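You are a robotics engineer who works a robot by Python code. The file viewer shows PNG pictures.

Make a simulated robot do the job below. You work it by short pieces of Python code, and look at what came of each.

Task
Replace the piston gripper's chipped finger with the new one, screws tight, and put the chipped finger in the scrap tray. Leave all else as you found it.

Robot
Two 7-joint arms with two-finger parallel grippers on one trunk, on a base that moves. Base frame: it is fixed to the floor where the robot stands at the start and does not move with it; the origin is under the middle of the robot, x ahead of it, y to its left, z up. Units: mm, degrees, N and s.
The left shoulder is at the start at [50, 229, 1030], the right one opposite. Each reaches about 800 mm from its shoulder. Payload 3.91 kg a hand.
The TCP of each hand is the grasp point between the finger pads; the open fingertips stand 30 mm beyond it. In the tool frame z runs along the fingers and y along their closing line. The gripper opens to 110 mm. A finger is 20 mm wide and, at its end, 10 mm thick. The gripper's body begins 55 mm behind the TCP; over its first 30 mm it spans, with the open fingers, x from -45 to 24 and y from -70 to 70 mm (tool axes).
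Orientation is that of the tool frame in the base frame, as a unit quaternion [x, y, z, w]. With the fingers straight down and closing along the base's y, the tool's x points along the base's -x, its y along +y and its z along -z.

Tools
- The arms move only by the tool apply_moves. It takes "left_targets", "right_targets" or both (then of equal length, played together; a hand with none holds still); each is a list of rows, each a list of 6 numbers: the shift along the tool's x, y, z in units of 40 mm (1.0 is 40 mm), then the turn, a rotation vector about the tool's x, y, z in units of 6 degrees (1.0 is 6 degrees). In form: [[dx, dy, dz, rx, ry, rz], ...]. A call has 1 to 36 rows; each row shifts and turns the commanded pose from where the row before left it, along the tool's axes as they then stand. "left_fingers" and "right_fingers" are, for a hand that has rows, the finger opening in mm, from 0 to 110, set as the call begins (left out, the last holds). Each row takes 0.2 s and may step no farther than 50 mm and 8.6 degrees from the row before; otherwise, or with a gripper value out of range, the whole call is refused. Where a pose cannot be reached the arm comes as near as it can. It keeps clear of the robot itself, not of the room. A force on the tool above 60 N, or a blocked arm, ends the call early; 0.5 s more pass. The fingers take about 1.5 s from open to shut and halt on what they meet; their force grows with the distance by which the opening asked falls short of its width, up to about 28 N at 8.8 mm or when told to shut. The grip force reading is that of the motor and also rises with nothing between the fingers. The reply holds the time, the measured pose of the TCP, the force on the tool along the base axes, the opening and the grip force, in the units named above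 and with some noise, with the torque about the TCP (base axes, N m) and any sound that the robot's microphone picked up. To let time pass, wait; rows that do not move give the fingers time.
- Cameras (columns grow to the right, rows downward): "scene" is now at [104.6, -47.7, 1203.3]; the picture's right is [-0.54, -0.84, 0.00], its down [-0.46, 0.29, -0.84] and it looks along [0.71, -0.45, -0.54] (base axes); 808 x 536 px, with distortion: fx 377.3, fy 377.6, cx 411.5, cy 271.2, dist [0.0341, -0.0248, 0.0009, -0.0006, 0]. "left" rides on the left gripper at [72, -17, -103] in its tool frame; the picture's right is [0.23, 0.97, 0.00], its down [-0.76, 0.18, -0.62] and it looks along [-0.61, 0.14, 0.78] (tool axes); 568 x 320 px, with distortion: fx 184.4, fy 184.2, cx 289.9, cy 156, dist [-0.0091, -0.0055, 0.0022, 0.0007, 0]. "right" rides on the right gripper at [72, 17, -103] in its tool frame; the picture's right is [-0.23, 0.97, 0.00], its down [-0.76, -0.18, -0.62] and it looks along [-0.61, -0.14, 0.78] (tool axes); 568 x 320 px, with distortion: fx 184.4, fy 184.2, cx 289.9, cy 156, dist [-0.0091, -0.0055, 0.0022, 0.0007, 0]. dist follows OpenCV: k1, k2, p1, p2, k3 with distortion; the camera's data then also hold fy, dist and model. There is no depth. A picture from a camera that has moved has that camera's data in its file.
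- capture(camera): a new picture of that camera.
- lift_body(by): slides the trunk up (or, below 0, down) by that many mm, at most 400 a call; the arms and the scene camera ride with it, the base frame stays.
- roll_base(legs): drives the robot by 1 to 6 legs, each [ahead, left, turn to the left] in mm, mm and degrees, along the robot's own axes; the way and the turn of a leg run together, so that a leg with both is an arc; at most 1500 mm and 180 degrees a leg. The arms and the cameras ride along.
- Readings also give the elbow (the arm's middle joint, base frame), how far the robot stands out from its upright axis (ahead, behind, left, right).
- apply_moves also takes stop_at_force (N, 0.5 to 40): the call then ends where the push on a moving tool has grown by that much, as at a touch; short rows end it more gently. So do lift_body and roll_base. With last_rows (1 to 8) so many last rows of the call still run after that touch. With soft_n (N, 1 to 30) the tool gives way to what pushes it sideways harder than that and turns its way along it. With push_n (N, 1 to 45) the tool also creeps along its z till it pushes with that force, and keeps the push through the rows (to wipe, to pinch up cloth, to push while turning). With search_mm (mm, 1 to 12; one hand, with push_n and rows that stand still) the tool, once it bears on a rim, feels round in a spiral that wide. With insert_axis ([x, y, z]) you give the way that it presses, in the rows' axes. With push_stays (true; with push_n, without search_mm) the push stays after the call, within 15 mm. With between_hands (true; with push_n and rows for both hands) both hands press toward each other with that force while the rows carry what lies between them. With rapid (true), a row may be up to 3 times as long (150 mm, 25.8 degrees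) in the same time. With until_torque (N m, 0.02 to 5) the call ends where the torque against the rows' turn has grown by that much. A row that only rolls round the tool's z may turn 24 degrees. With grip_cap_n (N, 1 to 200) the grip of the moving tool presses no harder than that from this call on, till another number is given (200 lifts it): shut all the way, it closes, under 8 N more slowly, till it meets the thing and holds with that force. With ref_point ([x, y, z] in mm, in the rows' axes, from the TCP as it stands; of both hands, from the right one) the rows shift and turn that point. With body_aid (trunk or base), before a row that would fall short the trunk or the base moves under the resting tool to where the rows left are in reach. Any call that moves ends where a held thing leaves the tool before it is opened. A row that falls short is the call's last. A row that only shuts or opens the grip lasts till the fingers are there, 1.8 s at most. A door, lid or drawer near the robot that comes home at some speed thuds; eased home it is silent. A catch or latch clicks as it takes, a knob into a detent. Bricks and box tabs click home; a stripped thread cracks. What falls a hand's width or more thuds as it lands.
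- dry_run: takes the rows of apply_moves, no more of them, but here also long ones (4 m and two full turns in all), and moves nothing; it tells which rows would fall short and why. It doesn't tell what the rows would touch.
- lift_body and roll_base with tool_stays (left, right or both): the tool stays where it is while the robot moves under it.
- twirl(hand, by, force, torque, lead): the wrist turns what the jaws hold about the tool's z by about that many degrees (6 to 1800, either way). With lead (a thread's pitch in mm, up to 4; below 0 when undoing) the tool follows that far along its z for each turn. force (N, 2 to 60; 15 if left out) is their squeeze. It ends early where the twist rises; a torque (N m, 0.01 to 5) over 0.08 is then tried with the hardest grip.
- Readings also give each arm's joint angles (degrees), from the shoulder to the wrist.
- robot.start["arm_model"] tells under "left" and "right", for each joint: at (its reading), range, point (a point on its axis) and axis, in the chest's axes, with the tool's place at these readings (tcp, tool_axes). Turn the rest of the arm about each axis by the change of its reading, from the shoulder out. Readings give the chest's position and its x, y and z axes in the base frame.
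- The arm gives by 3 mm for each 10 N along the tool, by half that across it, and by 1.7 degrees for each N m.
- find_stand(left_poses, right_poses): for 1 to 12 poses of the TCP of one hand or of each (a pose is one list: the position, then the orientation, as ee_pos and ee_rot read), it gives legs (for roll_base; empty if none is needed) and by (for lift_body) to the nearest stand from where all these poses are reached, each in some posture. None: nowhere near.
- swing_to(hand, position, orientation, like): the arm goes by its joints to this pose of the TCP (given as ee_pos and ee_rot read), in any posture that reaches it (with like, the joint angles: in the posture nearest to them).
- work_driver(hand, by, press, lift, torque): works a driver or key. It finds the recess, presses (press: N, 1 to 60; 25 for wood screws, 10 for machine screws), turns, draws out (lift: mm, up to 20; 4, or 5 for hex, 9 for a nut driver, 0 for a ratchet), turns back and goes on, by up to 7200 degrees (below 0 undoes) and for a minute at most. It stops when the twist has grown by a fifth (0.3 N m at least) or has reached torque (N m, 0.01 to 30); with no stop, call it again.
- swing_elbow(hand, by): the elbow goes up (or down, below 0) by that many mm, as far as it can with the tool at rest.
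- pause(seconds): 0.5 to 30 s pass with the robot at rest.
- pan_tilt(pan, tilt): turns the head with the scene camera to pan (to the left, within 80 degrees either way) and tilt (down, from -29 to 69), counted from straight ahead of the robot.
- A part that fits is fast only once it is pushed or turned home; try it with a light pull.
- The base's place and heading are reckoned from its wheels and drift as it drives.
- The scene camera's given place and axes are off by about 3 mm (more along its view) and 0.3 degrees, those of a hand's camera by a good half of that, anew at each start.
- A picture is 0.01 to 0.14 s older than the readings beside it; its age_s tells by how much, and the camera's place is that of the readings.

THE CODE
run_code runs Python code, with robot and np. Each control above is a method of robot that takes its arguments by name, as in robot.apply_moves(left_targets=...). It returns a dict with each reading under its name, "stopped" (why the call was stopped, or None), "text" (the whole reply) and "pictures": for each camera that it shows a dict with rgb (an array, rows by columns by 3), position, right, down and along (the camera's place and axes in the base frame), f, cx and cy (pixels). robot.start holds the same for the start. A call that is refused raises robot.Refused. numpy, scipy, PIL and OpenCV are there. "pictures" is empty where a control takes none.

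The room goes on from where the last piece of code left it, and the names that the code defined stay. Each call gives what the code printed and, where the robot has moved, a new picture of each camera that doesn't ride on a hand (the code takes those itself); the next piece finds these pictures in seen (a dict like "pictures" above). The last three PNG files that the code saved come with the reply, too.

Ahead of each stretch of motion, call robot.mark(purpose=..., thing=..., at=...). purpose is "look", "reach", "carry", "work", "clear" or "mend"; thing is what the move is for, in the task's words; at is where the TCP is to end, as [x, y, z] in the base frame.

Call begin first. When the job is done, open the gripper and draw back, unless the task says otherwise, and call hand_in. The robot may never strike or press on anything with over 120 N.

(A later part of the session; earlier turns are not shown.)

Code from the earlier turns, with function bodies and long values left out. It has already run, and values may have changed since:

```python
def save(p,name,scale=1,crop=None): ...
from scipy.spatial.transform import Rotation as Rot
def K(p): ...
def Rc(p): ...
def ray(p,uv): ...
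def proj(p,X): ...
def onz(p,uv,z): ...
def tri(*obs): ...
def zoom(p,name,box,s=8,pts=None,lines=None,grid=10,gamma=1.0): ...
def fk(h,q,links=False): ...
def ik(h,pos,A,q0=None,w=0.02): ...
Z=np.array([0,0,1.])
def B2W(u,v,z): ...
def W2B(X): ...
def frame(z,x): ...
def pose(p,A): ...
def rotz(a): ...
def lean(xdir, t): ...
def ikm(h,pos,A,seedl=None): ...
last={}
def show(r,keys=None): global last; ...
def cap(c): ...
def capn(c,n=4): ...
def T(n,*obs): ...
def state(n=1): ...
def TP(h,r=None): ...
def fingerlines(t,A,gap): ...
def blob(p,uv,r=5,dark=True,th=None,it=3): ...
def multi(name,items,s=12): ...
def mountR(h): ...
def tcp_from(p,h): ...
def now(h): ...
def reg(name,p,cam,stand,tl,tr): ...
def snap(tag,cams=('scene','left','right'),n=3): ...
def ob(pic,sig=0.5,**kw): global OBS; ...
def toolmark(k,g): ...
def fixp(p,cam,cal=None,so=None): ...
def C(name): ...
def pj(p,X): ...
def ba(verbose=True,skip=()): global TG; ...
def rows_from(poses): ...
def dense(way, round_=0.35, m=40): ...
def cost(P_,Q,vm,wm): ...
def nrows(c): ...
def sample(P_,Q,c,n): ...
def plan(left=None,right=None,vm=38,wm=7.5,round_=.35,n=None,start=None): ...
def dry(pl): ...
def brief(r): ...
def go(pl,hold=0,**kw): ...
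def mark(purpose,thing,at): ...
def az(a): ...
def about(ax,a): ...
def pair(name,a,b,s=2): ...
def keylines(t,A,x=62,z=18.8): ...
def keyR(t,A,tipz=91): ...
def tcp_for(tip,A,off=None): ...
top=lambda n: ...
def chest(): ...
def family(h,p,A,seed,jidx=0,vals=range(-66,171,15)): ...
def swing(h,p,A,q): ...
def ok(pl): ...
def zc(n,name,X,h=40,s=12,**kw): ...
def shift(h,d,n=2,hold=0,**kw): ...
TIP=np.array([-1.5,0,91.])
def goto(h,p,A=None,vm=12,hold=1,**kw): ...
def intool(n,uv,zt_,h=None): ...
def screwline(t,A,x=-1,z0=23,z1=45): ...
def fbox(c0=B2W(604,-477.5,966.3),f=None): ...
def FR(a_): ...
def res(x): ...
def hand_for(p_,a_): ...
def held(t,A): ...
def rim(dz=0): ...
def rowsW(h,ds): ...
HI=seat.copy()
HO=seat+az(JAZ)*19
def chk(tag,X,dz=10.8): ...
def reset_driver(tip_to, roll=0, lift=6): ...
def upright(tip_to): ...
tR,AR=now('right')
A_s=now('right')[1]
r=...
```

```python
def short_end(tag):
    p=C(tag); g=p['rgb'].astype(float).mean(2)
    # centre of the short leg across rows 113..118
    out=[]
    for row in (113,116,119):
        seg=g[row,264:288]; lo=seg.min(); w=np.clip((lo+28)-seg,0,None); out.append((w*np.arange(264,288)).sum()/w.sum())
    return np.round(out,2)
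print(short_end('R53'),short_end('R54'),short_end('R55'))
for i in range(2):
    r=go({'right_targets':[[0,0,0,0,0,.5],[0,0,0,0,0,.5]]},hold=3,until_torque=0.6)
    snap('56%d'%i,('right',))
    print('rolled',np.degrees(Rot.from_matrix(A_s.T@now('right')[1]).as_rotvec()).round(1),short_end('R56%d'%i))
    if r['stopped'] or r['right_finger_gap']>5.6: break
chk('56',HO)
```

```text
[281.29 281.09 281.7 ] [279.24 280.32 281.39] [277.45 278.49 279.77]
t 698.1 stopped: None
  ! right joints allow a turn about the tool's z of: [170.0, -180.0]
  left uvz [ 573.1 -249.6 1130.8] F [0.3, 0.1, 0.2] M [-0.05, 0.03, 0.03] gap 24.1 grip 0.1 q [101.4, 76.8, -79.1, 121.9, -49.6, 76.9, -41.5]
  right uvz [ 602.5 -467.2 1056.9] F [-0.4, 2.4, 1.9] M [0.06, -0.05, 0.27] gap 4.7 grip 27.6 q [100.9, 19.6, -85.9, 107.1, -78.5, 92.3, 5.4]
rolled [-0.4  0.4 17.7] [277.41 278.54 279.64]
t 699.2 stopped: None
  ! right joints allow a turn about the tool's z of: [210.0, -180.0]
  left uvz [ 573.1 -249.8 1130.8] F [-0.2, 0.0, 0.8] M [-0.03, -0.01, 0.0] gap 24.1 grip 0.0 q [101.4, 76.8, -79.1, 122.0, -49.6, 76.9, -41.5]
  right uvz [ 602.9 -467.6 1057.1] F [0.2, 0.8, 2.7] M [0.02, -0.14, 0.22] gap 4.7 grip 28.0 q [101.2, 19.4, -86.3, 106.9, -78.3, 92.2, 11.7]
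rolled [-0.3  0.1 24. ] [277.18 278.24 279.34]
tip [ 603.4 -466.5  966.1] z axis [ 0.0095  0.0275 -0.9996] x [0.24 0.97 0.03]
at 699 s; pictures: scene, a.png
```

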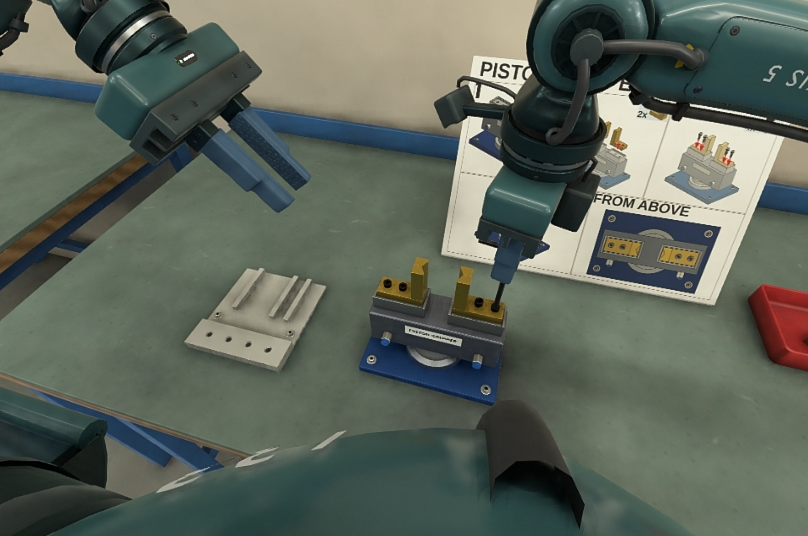

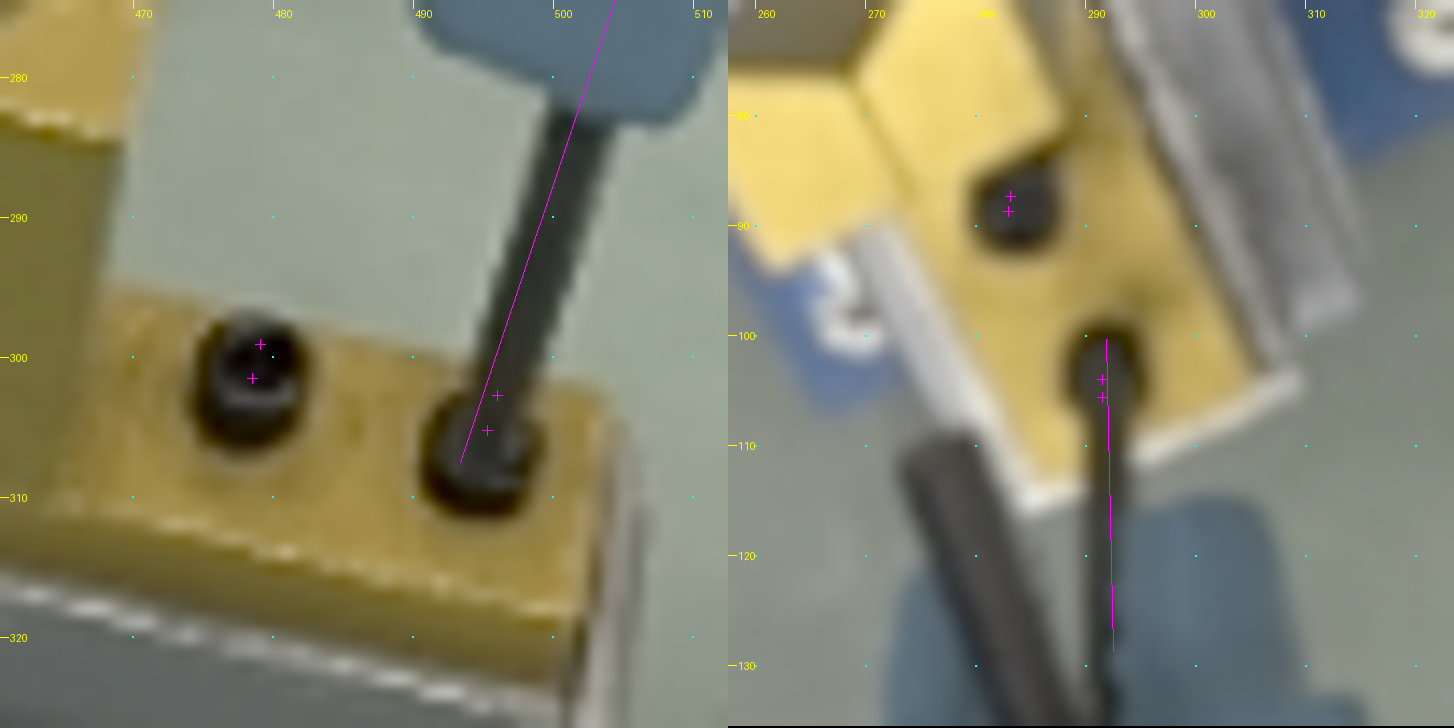

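```python
def twist(deg=6,nmax=4,gapmax=5.6,tqmax=0.6,tag='T'):
    for i in range(nmax):
        r=robot.apply_moves(right_targets=[[0,0,0,0,0,deg/12]]*2+[[0]*6]*2,until_torque=0.6)
        last.update({k:v for k,v in r.items() if k not in('pictures','text')})
        snap(tag,('right',),2)
        extra=[l for l in r['text'].split('\n') if not l.startswith(('clock','left_','right_','trunk','robot x','stands out','chest','head pan','right joints'))]
        print('roll',np.degrees(Rot.from_matrix(A_s.T@now('right')[1]).as_rotvec()).round(1),'M',r['right_ft_torque'],'F',r['right_force'],'gap',r['right_finger_gap'],short_end('R'+tag),'z',now('right')[0][2].round(1),extra)
        if r['stopped'] or r['right_finger_gap']>gapmax or abs(r['right_ft_torque'][2])>tqmax or any('sound' in l or 'crack' in l for l in extra): break
    return r
r=twist(8,4)
chk('57',HO)
```

```text
roll [-0.1  0.  31.5] M [-0.04, -0.21, 0.29] F [1.1, 1.0, -0.1] gap 4.8 [276.71 277.72 279.33] z 1057.2 []
roll [-0.5  0.2 40. ] M [0.04, -0.33, 0.3] F [3.9, 1.1, 3.1] gap 5.2 [276.33 277.28 278.58] z 1058.9 []
roll [-0.6  0.2 47.8] M [0.05, -0.4, 0.32] F [3.9, 2.3, 4.0] gap 5.4 [273.97 275.45 276.92] z 1058.0 []
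roll [-0.5  0.3 55.6] M [0.01, -0.33, 0.33] F [1.4, 2.4, 0.6] gap 6.7 [270.51 270.48 272.01] z 1057.3 []
tip [ 601.6 -467.6  966.3] z axis [ 0.014   0.0282 -0.9995] x [0.71 0.7  0.03]
at 703 s; pictures: scene, a.png
```

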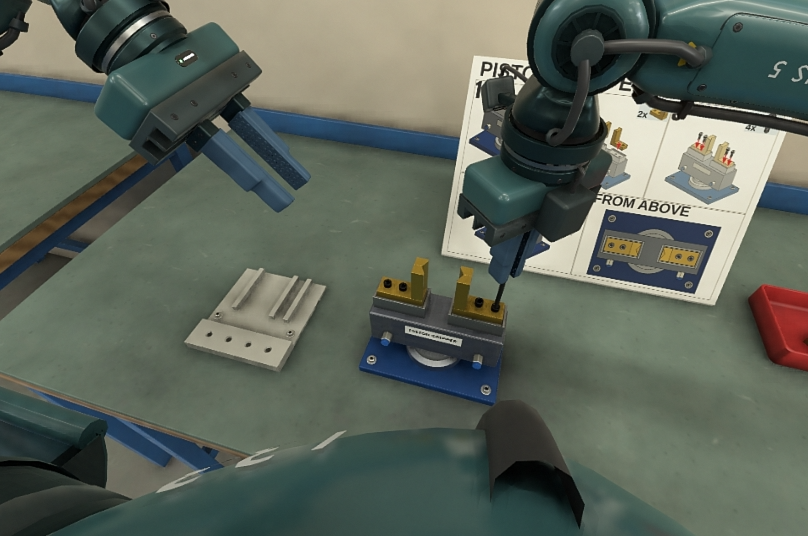

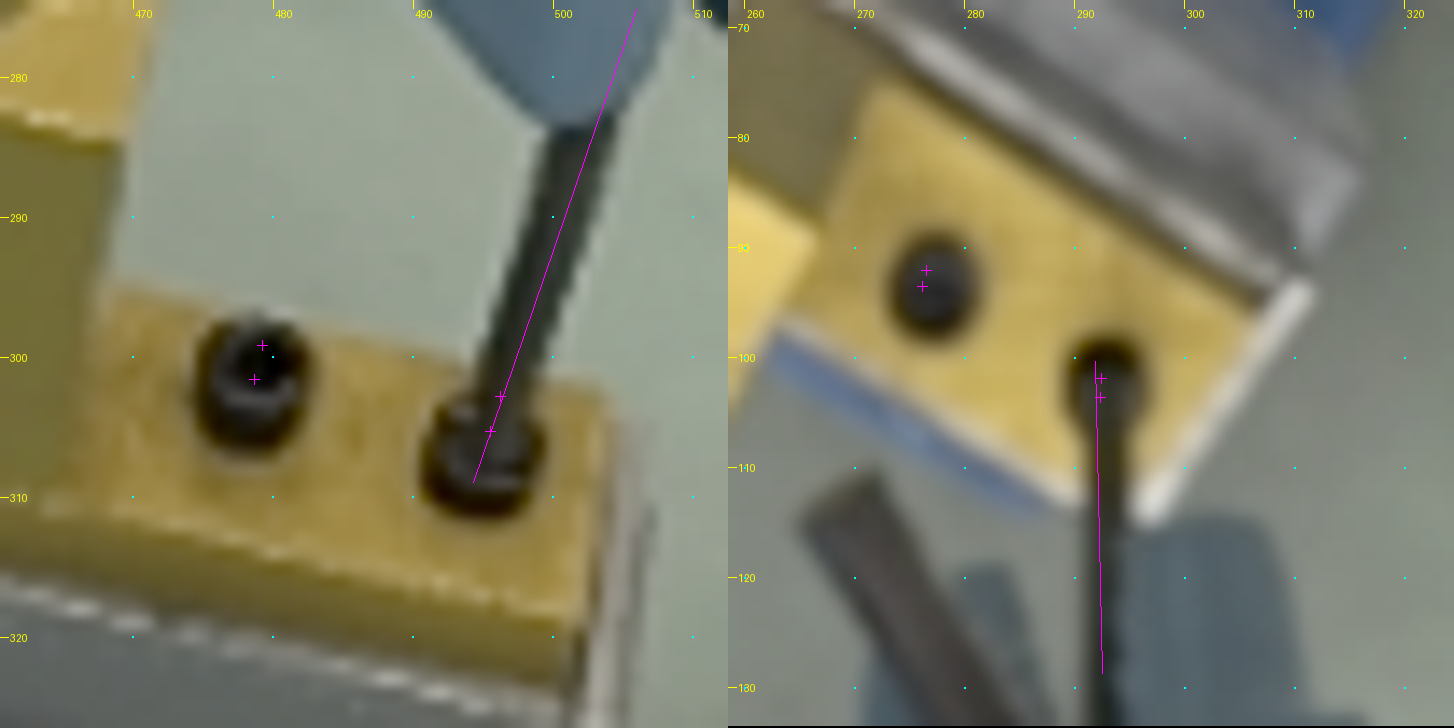

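```python
r=go({'right_targets':[[0,0,0,0,0,-1.1]]*2},hold=2)
snap('58',('right',)); print(short_end('R58'))
```

```text
t 703.7 stopped: None
  ! right joints allow a turn about the tool's z of: [190.0, -200.0]
  left uvz [ 573.1 -249.9 1130.8] F [-0.3, 0.1, 0.4] M [0.01, -0.03, -0.02] gap 24.1 grip 0.1 q [101.4, 76.8, -79.1, 122.0, -49.6, 76.9, -41.5]
  right uvz [ 603.1 -468.9 1056.6] F [1.6, 0.8, 2.5] M [-0.06, -0.21, 0.11] gap 4.7 grip 27.7 q [101.9, 19.7, -87.0, 107.0, -77.7, 91.6, 30.8]
[278.54 279.58 280.6 ]
at 704 s; pictures: scene
```

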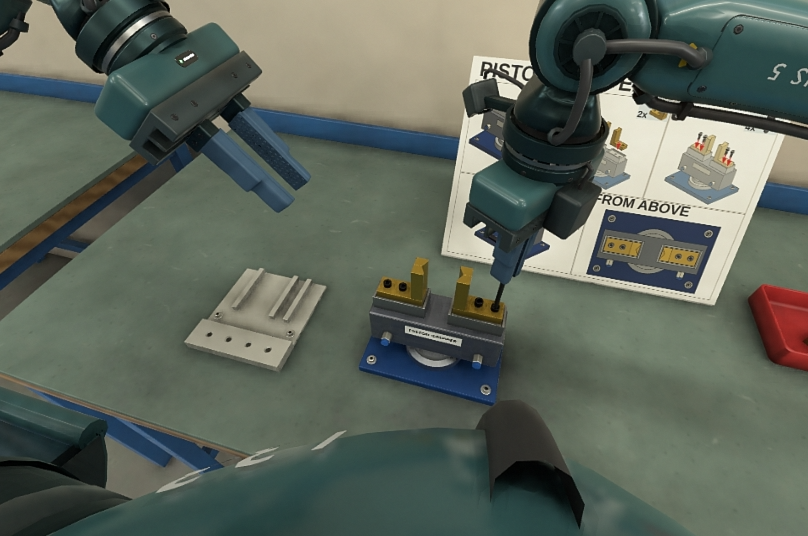

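```python
mark('reach','inner screw of the new finger',B2W(601,-450,1072))
r=go({'right_targets':[[0,0,0,0,0,-.4],[0,0,-3/40,0,0,0],[0,0,-5/40,0,0,0],[0,0,-7/40,0,0,0]]},stop_at_force=12)
tR,AR=now('right'); A2=frame(-Z,AR[:,0])@rotz(-50)
tgt=B2W(601.6,-449.6,981)
r=go(ok(plan(right=[(tcp_for(tgt+Z*3,A2),A2),(tcp_for(tgt,A2),A2)],vm=8,round_=.2)),hold=1)
chk('59',HI); print(short_end('R59'))
```

```text
t 705.0 stopped: None
  ! right joints allow a turn about the tool's z of: [190.0, -200.0]
  left uvz [ 573.  -249.8 1130.9] F [-0.8, 0.2, -0.2] M [-0.03, 0.03, -0.01] gap 24.1 grip 0.0 q [101.4, 76.8, -79.1, 121.9, -49.6, 76.9, -41.5]
  right uvz [ 600.2 -469.  1072.5] F [0.5, -0.1, 0.0] M [0.0, -0.01, 0.01] gap 4.6 grip 27.6 q [103.1, 19.4, -85.5, 106.4, -76.1, 93.1, 27.8]
t 707.4 stopped: None
  ! right joints allow a turn about the tool's z of: [240.0, -150.0]
  left uvz [ 573.1 -249.8 1130.8] F [1.1, 0.0, -0.6] M [0.0, -0.02, 0.02] gap 24.1 grip 0.2 q [101.5, 76.8, -79.1, 121.9, -49.5, 76.9, -41.4]
  right uvz [ 601.8 -449.2 1071.5] F [0.6, 0.1, -0.8] M [-0.01, 0.01, -0.01] gap 4.6 grip 27.8 q [100.8, 14.4, -83.3, 102.0, -77.5, 96.8, -21.2]
tip [ 602.  -450.6  980.5] z axis [-0.0041  0.0001 -1.    ] x [-0.34  0.94  0.  ]
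[281.81 281.71 282.28]
at 707 s; pictures: scene, a.png
```

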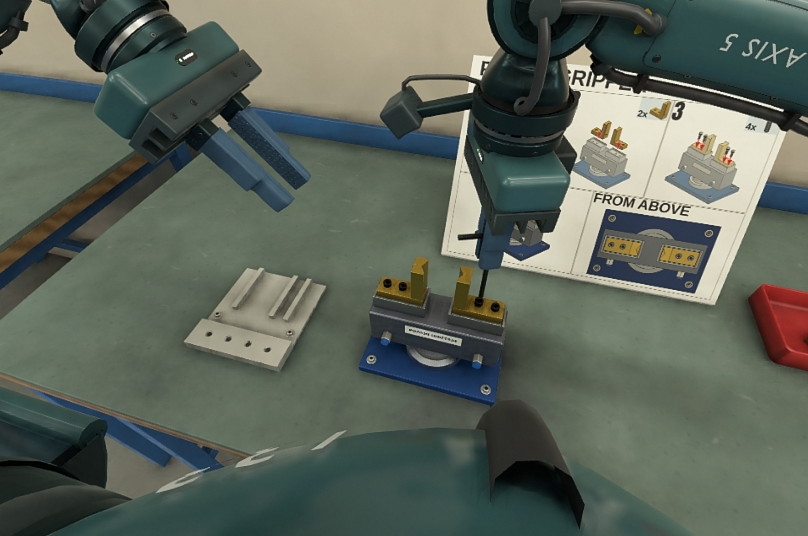

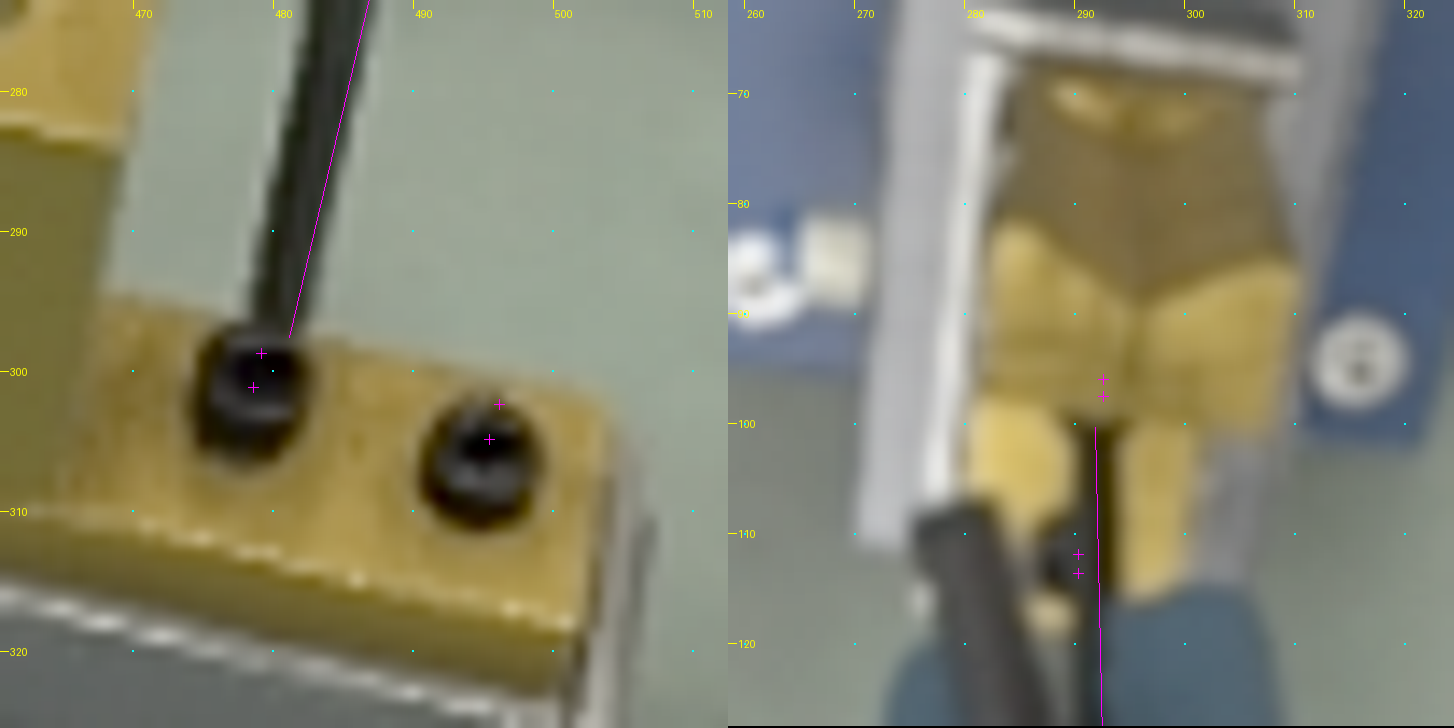

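```python
mark('work','inner screw of the new finger',now('right')[0]-Z*13)
r=robot.work_driver(hand='right',by=1500,press=10,lift=5); brief(r)
chk('60',HI); print(short_end('R60'))
```

```text
t 764.4 stopped: None
  ! turned: 796.0
  left uvz [ 573.3 -250.  1131. ] F [0.5, -0.2, -0.6] M [0.01, 0.0, 0.03] gap 24.1 grip 0.0 q [101.8, 76.6, -78.9, 121.7, -49.3, 77.3, -41.1]
  right uvz [ 601.1 -450.3 1067.6] F [-0.2, -0.7, 0.3] M [0.03, 0.01, 0.01] gap 4.6 grip 28.3 q [111.4, 14.5, -94.4, 103.2, -71.2, 87.4, 130.0]
tip [ 602.4 -451.   976.6] z axis [ 0.0263 -0.0182 -0.9995] x [ 0.73 -0.68  0.03]
[279.67 279.99 280.46]
at 764 s; pictures: scene, a.png
```

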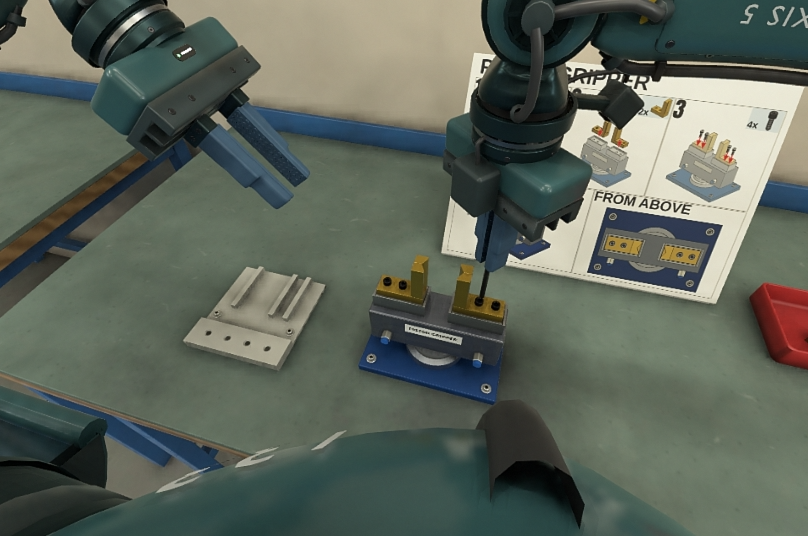

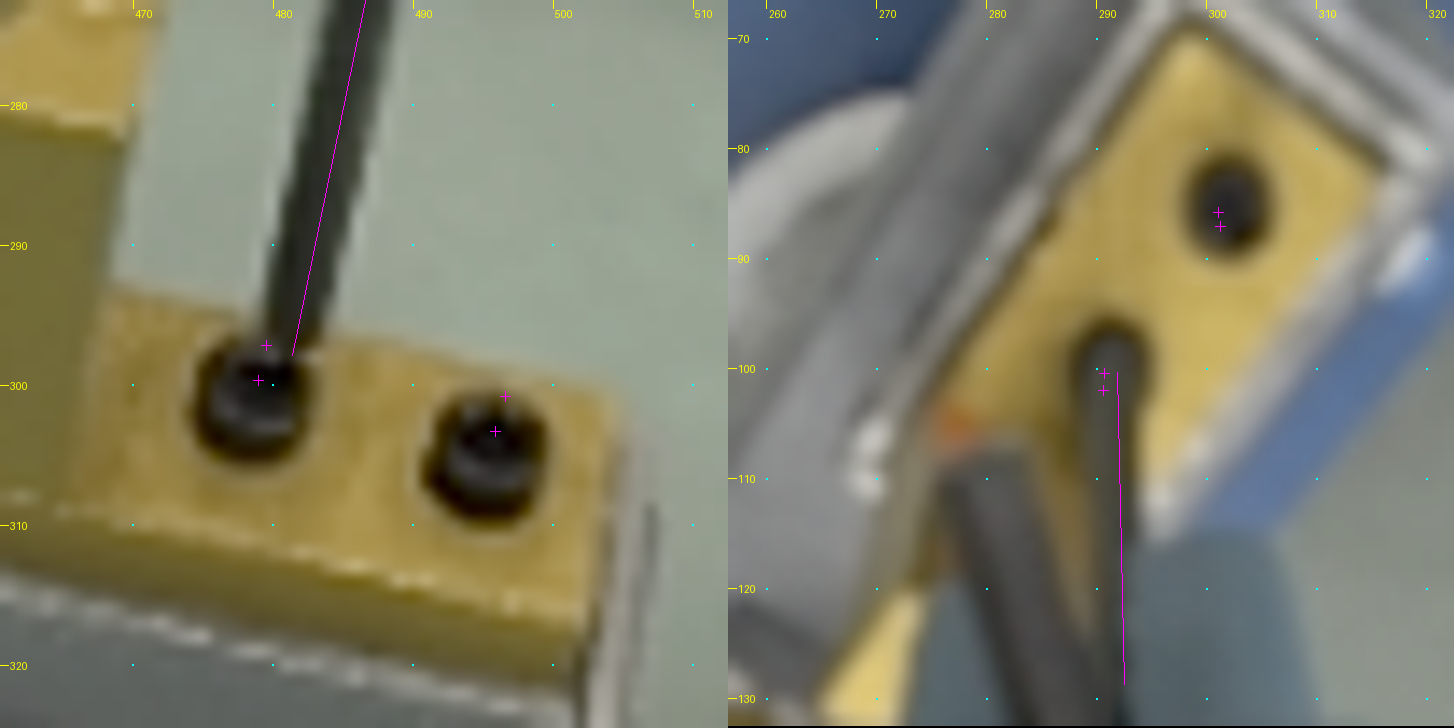

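```python
r=upright(B2W(601.6,-449.2,977.5))
tR,AR=now('right'); print(W2B(tR+AR@TIP))
r=robot.work_driver(hand='right',by=900,press=10,lift=5); brief(r)
chk('61',HI); print(short_end('R61'))
```

```text
t 765.4 stopped: None
  ! right joints allow a turn about the tool's z of: [90.0, -300.0]
  left uvz [ 573.2 -249.6 1130.8] F [-0.5, -0.4, 0.1] M [-0.03, 0.03, 0.01] gap 24.1 grip 0.0 q [101.8, 76.6, -78.9, 121.7, -49.3, 77.3, -41.1]
  right uvz [ 603.7 -448.7 1066.9] F [0.6, 0.3, -0.2] M [-0.03, -0.01, -0.03] gap 4.6 grip 27.9 q [110.6, 14.6, -94.0, 101.7, -70.1, 87.6, 128.6]
[ 602.28736135 -447.80048844  975.86822659]
t 814.4 stopped: None
  ! turned: 241.0
  left uvz [ 573.3 -250.  1131. ] F [0.1, -0.3, 0.7] M [0.0, -0.01, -0.02] gap 24.1 grip 0.1 q [102.0, 76.5, -78.7, 121.5, -49.1, 77.6, -41.0]
  right uvz [ 601.5 -449.4 1066.8] F [-0.2, 0.1, -0.2] M [-0.03, 0.03, 0.01] gap 4.6 grip 28.3 q [133.0, 8.0, -117.8, 101.7, -48.5, 67.8, 170.1]
tip [ 601.2 -448.8  975.8] z axis [-0.0046 -0.0101 -0.9999] x [-0.11 -0.99  0.01]
[279.56 280.49 281.53]
at 814 s; pictures: scene, a.png
```

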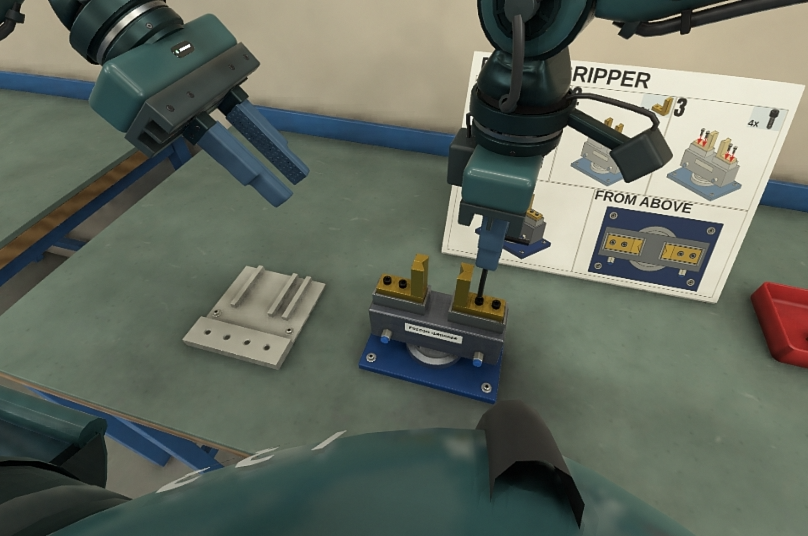

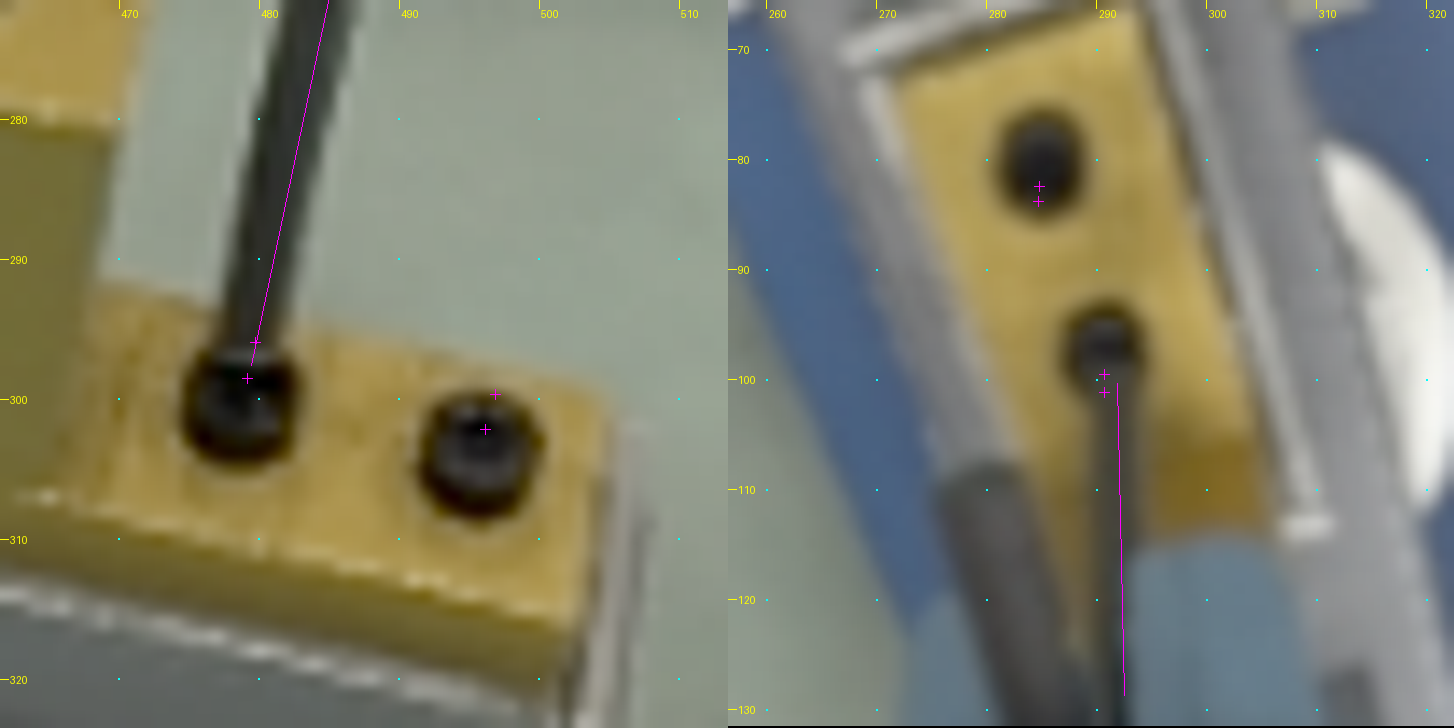

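```python
w=reset_driver(B2W(601.4,-449.6,977.5),-200,lift=2)
mark('work','inner screw of the new finger',w[-1][0]-Z*10)
r=go(ok(plan(right=w,vm=6,wm=8.2,round_=.1)),hold=1)
chk('62',HI)
```

```text
t 820.3 stopped: None
  ! right joints allow a turn about the tool's z of: [240.0, -150.0]
  left uvz [ 573.2 -249.7 1130.7] F [-0.6, -0.1, -0.3] M [-0.02, 0.03, 0.0] gap 24.1 grip 0.0 q [102.1, 76.4, -78.6, 121.4, -49.0, 77.7, -40.9]
  right uvz [ 602.1 -446.8 1068.7] F [0.3, -0.4, -0.5] M [0.0, 0.01, 0.02] gap 4.6 grip 28.0 q [108.8, 14.4, -91.5, 101.5, -71.1, 89.7, -17.1]
tip [ 601.9 -448.4  977.7] z axis [-0.0059 -0.0019 -1.    ] x [-0.24  0.97 -0.  ]
at 820 s; pictures: scene, a.png
```

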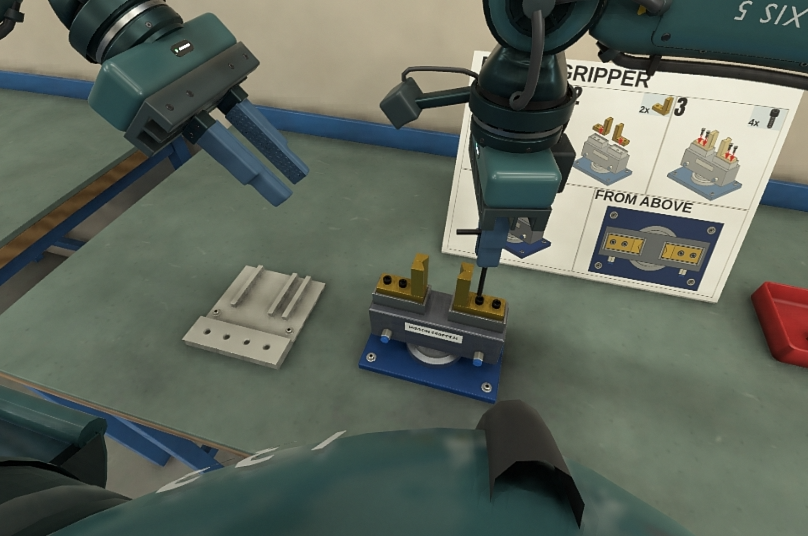

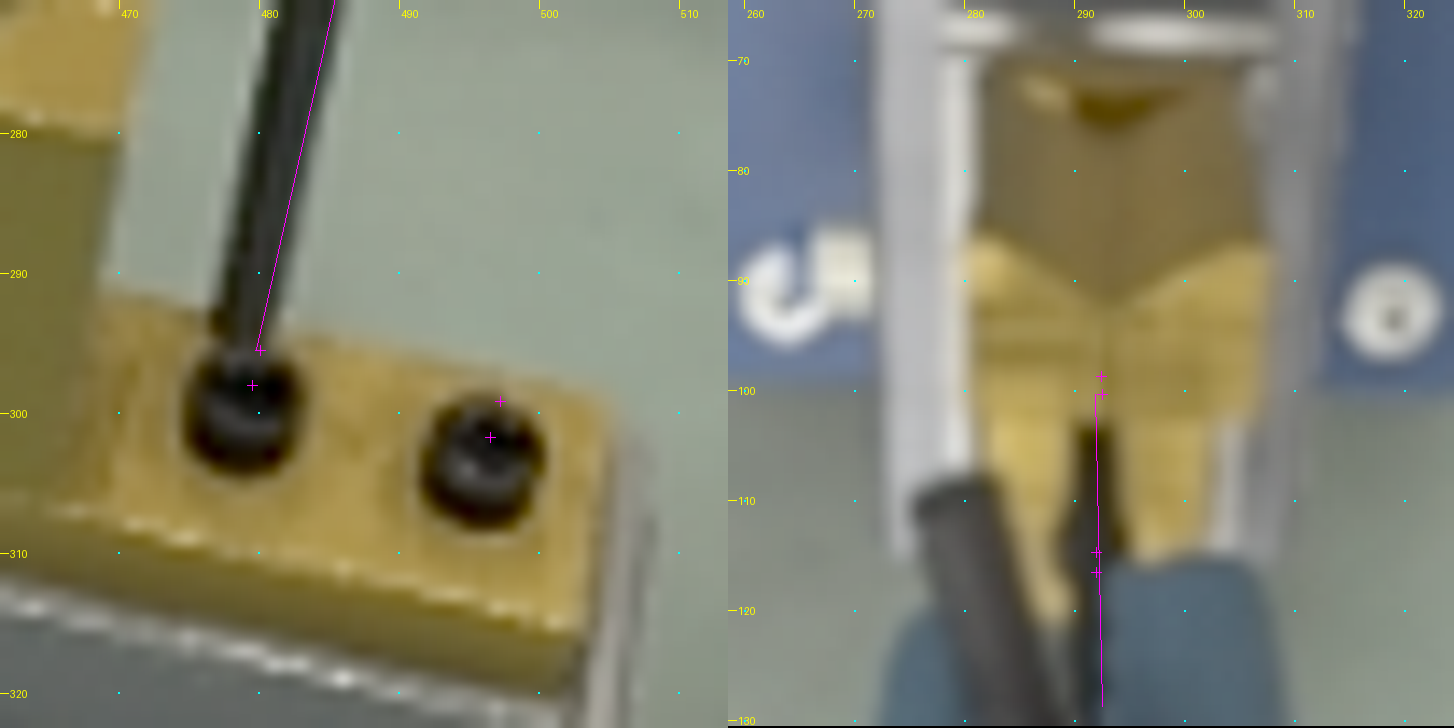

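```python
r=shift('right',B2W(0,-0.8,0),n=1)
r=robot.work_driver(hand='right',by=720,press=10,lift=5); brief(r)
chk('63',HI); print(short_end('R63'))
```

```text
t 820.6 stopped: None
  ! right joints allow a turn about the tool's z of: [240.0, -150.0]
  left uvz [ 573.2 -249.9 1130.7] F [-0.7, 0.4, 0.0] M [-0.01, 0.03, 0.03] gap 24.1 grip 0.1 q [102.1, 76.4, -78.6, 121.4, -49.0, 77.7, -40.9]
  right uvz [ 602.  -446.9 1068.8] F [0.9, -0.1, 0.1] M [0.03, 0.01, 0.0] gap 4.6 grip 28.0 q [108.8, 14.4, -91.5, 101.5, -71.1, 89.7, -17.0]
t 837.0 stopped: the grip bears no more twist
  ! turned: 87.0
  ! stopped: the grip bears no more twist
  left uvz [ 573.1 -249.9 1130.9] F [-0.6, 0.1, -0.1] M [0.03, -0.02, -0.02] gap 24.1 grip 0.1 q [102.1, 76.4, -78.6, 121.4, -49.0, 77.7, -40.9]
  right uvz [ 600.3 -449.  1056.5] F [1.1, 0.4, -0.9] M [0.01, -0.07, 0.06] gap 4.7 grip 27.7 q [118.1, 13.4, -102.8, 103.4, -65.6, 79.3, 109.3]
tip [ 600.7 -449.2  965.5] z axis [ 0.02   -0.0094 -0.9998] x [ 0.91 -0.42  0.02]
[276.47 278.38 279.69]
at 837 s; pictures: scene, a.png
```

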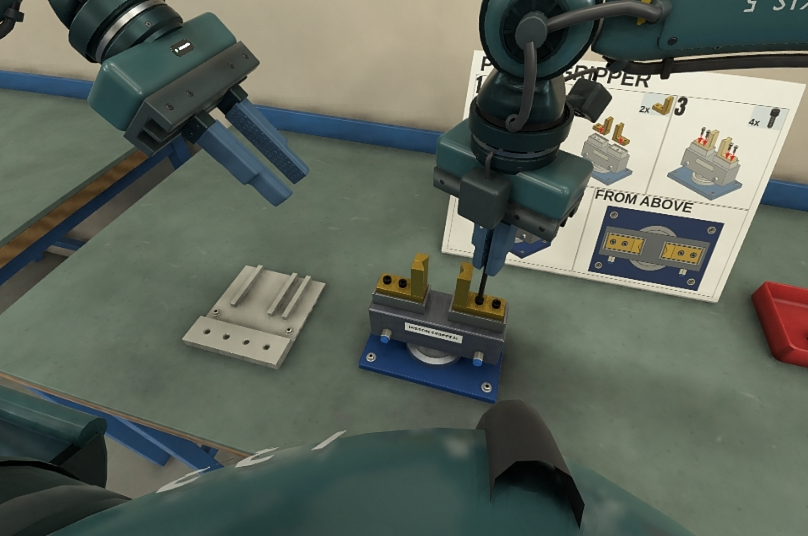

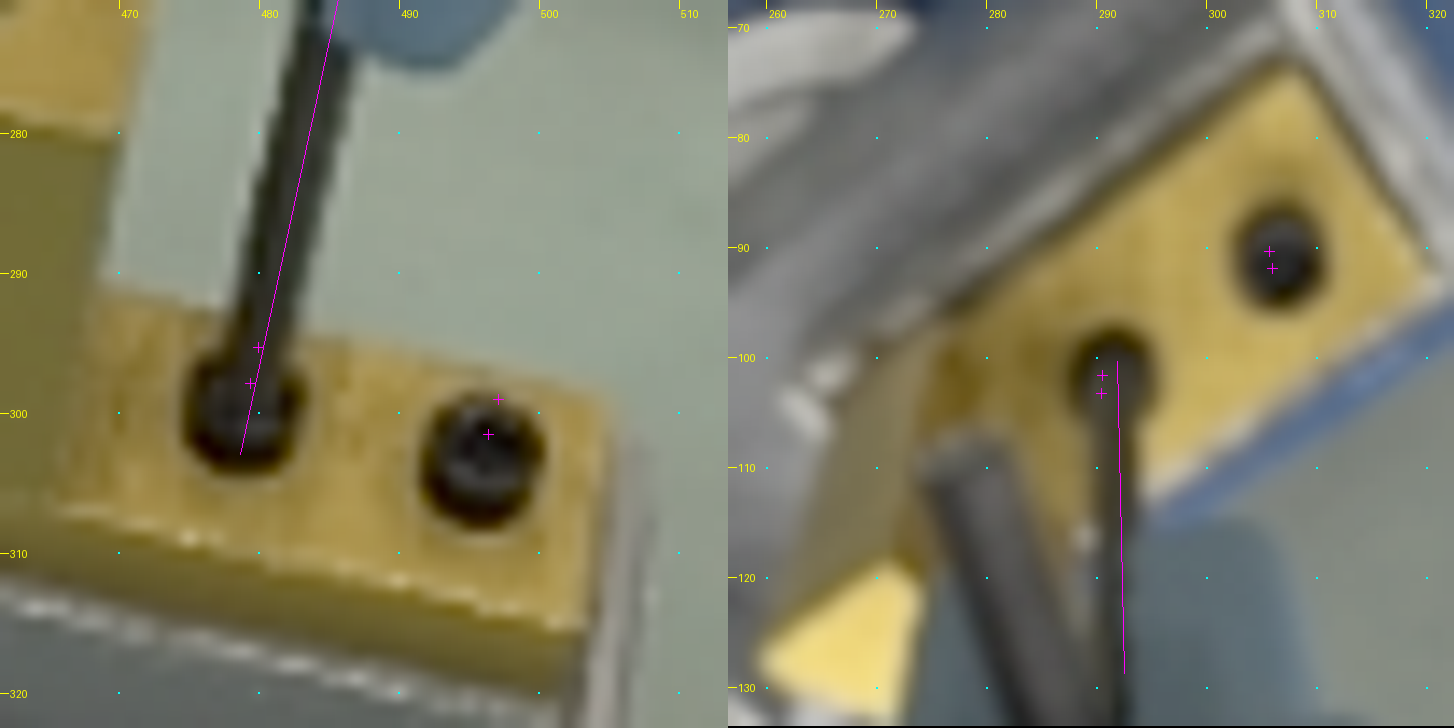

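```python
mark('work','inner screw of the new finger',now('right')[0])
A_s=now('right')[1]
r=twist(12,2,gapmax=5.3)
if r['right_finger_gap']<=5.3 and not r['stopped']: r=twist(8,4,gapmax=5.9)
chk('64',HI); print(last['right_joint angles'])
```

```text
roll [ 0.1  0.  11.9] M [-0.1, 0.07, 0.22] F [-0.6, 1.2, 0.4] gap 4.8 [278.24 278.37 278.58] z 1055.6 []
roll [-0.3  0.1 23.9] M [-0.28, 0.11, 0.27] F [-1.9, -1.4, -0.2] gap 4.9 [278.17 279.18 278.54] z 1058.4 []
roll [-0.2  0.2 31.6] M [-0.24, 0.16, 0.25] F [-2.1, -1.2, 0.4] gap 4.9 [279.23 280.05 278.46] z 1056.9 []
roll [-0.3  0.1 39.8] M [-0.33, 0.14, 0.36] F [-1.8, -1.3, 0.2] gap 4.8 [278.66 278.64 277.49] z 1057.8 []
roll [-0.5  0.  47.8] M [-0.34, 0.17, 0.35] F [-1.5, -2.5, 1.0] gap 5.8 [277.84 275.89 274.45] z 1056.2 []
roll [-0.3 -0.1 55.7] M [-0.23, 0.27, 0.27] F [-1.3, -1.4, 0.0] gap 7.3 [276.51 274.71 271.38] z 1056.0 []
tip [ 602.3 -448.   965. ] z axis [ 0.0142 -0.0114 -0.9998] x [ 0.16 -0.99  0.01]
[124.1, 11.5, -109.4, 102.9, -59.6, 73.9, 161.6]
at 843 s; pictures: scene, a.png
```

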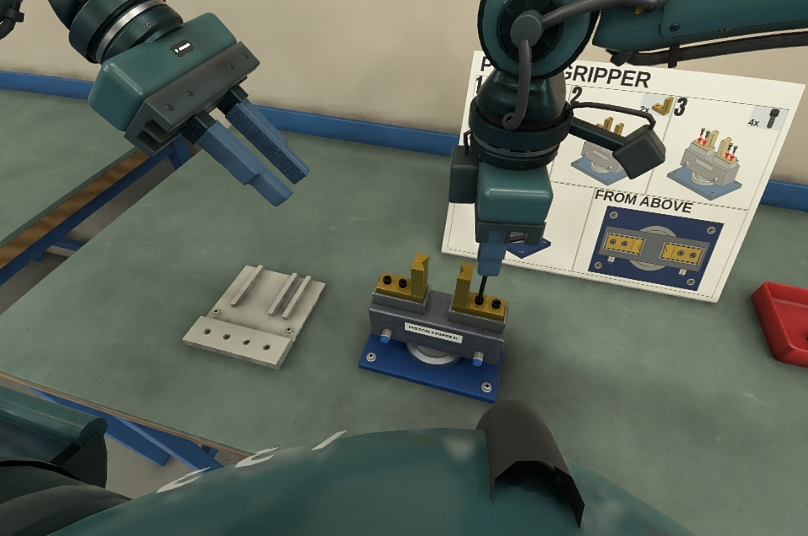

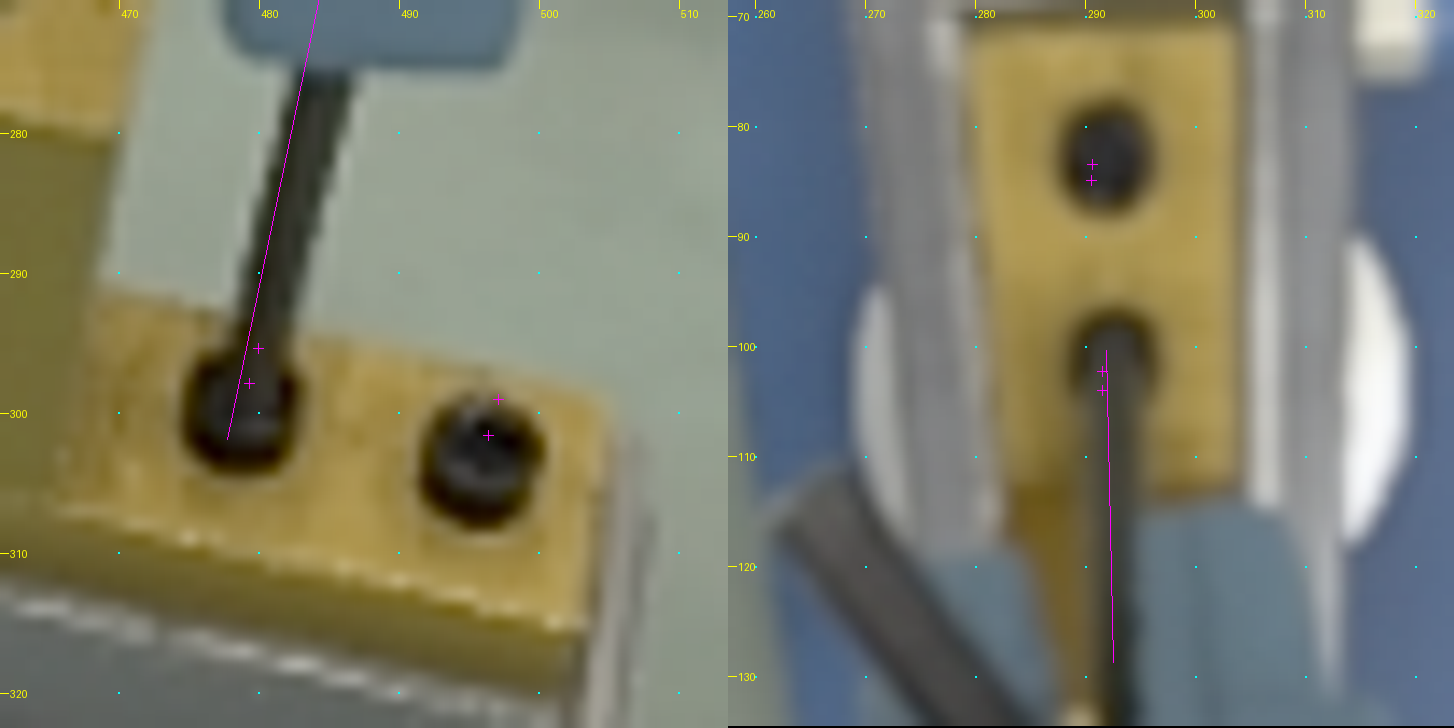

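```python
r=go({'right_targets':[[0,0,0,0,0,-1.35]]*2},hold=2)
if r['right_ft_torque'][2]>0.15: r=go({'right_targets':[[0,0,0,0,0,-.5]]},hold=2)
mark('reach','outer screw of the new finger',B2W(601,-468,1068))
r=go({'right_targets':[[0,0,0,0,0,-.35],[0,0,-3/40,0,0,0],[0,0,-5/40,0,0,0],[0,0,-6/40,0,0,0]]},stop_at_force=12)
TIP=np.array([-1.0,0,89.5])
w=reset_driver(B2W(601.5,-468.6,977.5),-130,lift=0)[1:]
r=go(ok(plan(right=w,vm=6,wm=8.2,round_=.1)),hold=1)
chk('65',HO); print(short_end('R65'))
```

```text
t 843.6 stopped: None
  ! right joints allow a turn about the tool's z of: [70.0, -320.0]
  left uvz [ 572.9 -249.9 1130.9] F [0.2, -0.8, -0.6] M [0.0, -0.02, -0.03] gap 24.1 grip 0.0 q [102.1, 76.4, -78.6, 121.4, -49.0, 77.7, -40.9]
  right uvz [ 600.9 -447.6 1057.1] F [-1.8, -0.6, -0.4] M [-0.17, 0.23, 0.13] gap 4.6 grip 27.6 q [122.1, 12.3, -107.2, 103.2, -61.6, 75.5, 147.4]
t 845.0 stopped: stopped in row 4 (right hand): the force on the tool changed by as much as was asked; the commanded pose now lies on the row's line, as far along as the tool got
  ! right joints allow a turn about the tool's z of: [70.0, -320.0]
  ! stopped in row 4 (right hand): the force on the tool changed by as much as was asked; the commanded pose now lies on the row's line, as far along as the tool got
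  left uvz [ 572.9 -250.  1130.8] F [-0.1, -0.5, -0.6] M [0.03, 0.0, -0.02] gap 24.1 grip 0.0 q [102.1, 76.4, -78.7, 121.4, -49.0, 77.6, -40.9]
  right uvz [ 601.8 -449.7 1060.6] F [-1.9, -0.8, 2.5] M [-0.08, 0.11, 0.02] gap 4.5 grip 28.0 q [122.0, 12.3, -106.6, 102.9, -61.6, 76.2, 145.1]
t 849.1 stopped: None
  ! right joints allow a turn about the tool's z of: [200.0, -190.0]
  left uvz [ 573.2 -249.9 1130.8] F [-0.1, 0.1, 0.0] M [0.0, 0.02, 0.0] gap 24.1 grip 0.1 q [102.2, 76.4, -78.6, 121.3, -48.9, 77.8, -40.8]
  right uvz [ 601.8 -468.5 1065.8] F [0.5, -0.8, -0.3] M [0.0, -0.01, -0.01] gap 4.5 grip 27.7 q [109.0, 18.4, -91.9, 105.0, -71.8, 89.3, 18.7]
tip [ 601.7 -469.6  976.3] z axis [ 0.0027 -0.0015 -1.    ] x [ 0.38  0.92 -0.  ]
[280.18 281.13 281.86]
at 849 s; pictures: scene, a.png
```

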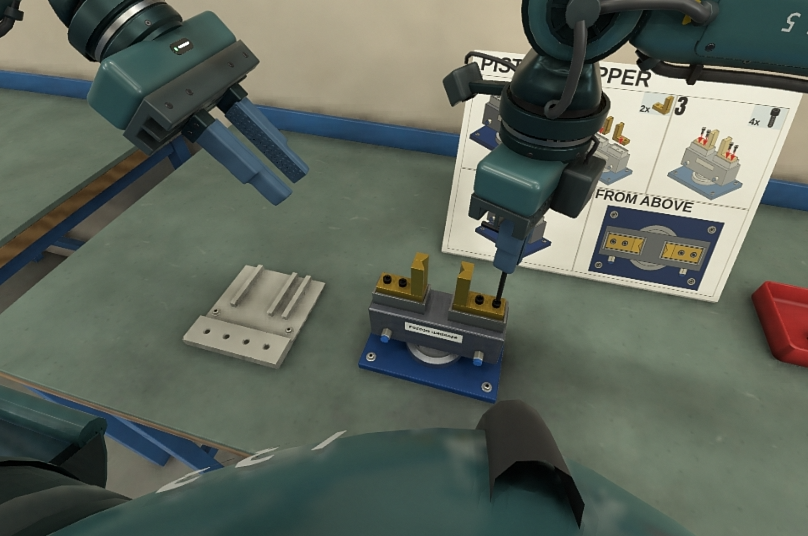

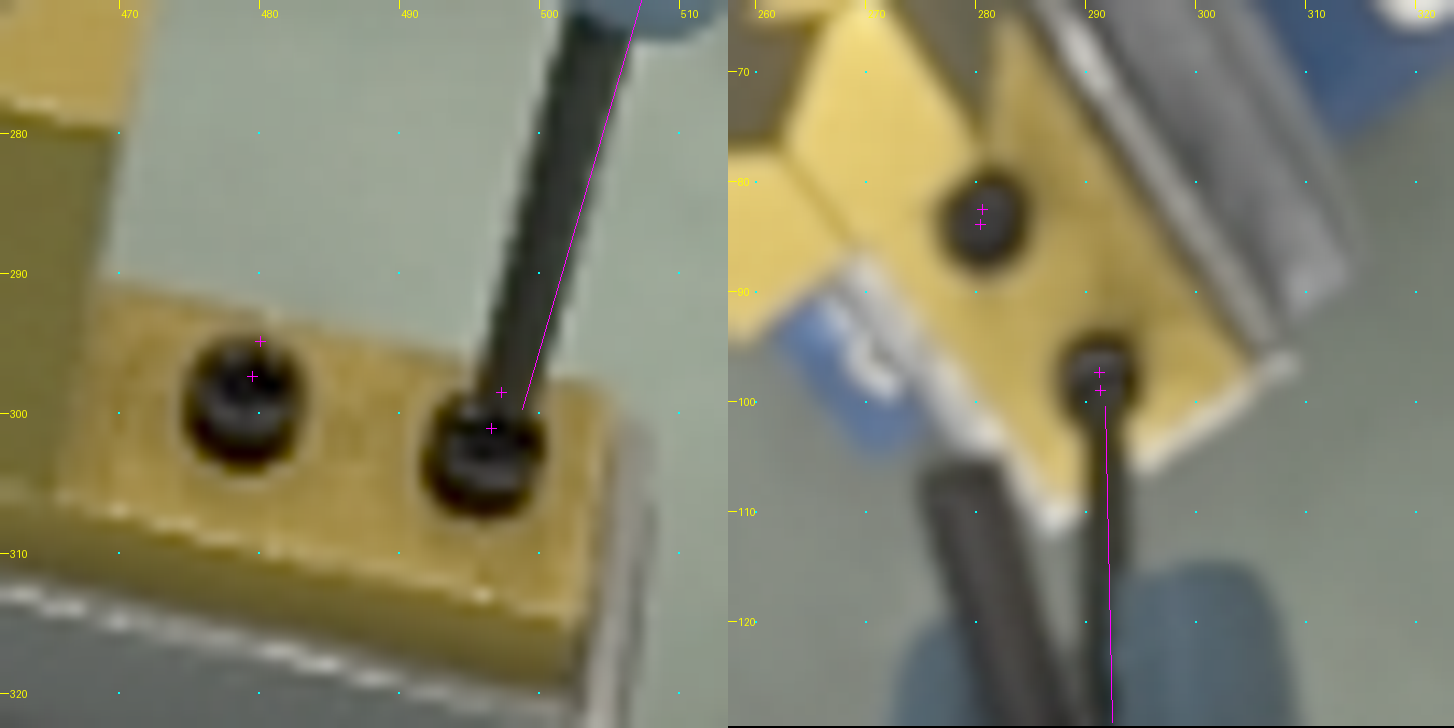

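```python
TIP=np.array([-1.0,0,91.])
mark('work','outer screw of the new finger',now('right')[0]-Z*8)
r=shift('right',B2W(0,0.8,3),n=1,hold=1)
r=robot.work_driver(hand='right',by=240,press=10,lift=5); brief(r)
chk('66',HO); print(short_end('R66'))
```

```text
t 849.7 stopped: None
  ! right joints allow a turn about the tool's z of: [200.0, -190.0]
  left uvz [ 573.2 -249.9 1130.8] F [0.6, -1.1, -0.2] M [0.01, -0.03, -0.02] gap 24.1 grip 0.0 q [102.2, 76.4, -78.6, 121.3, -48.9, 77.8, -40.8]
  right uvz [ 602.6 -467.1 1067.2] F [0.2, 0.2, 0.4] M [0.02, -0.01, 0.0] gap 4.5 grip 28.6 q [109.2, 18.1, -91.7, 104.6, -71.5, 89.6, 18.7]
t 861.6 stopped: the grip bears no more twist
  ! turned: 4.0
  ! stopped: the grip bears no more twist
  left uvz [ 573.2 -250.1 1130.8] F [0.0, -0.7, 0.3] M [0.03, 0.01, 0.0] gap 24.1 grip 0.0 q [102.2, 76.4, -78.5, 121.3, -48.9, 77.8, -40.8]
  right uvz [ 600.7 -469.  1056.5] F [-1.1, -1.2, -0.6] M [-0.03, 0.01, 0.17] gap 4.6 grip 27.9 q [108.7, 19.0, -92.8, 106.7, -73.3, 87.4, 32.6]
tip [ 602.  -468.7  965.5] z axis [ 0.0211  0.0121 -0.9997] x [0.58 0.81 0.02]
[276.6  277.47 278.92]
at 862 s; pictures: scene, a.png
```

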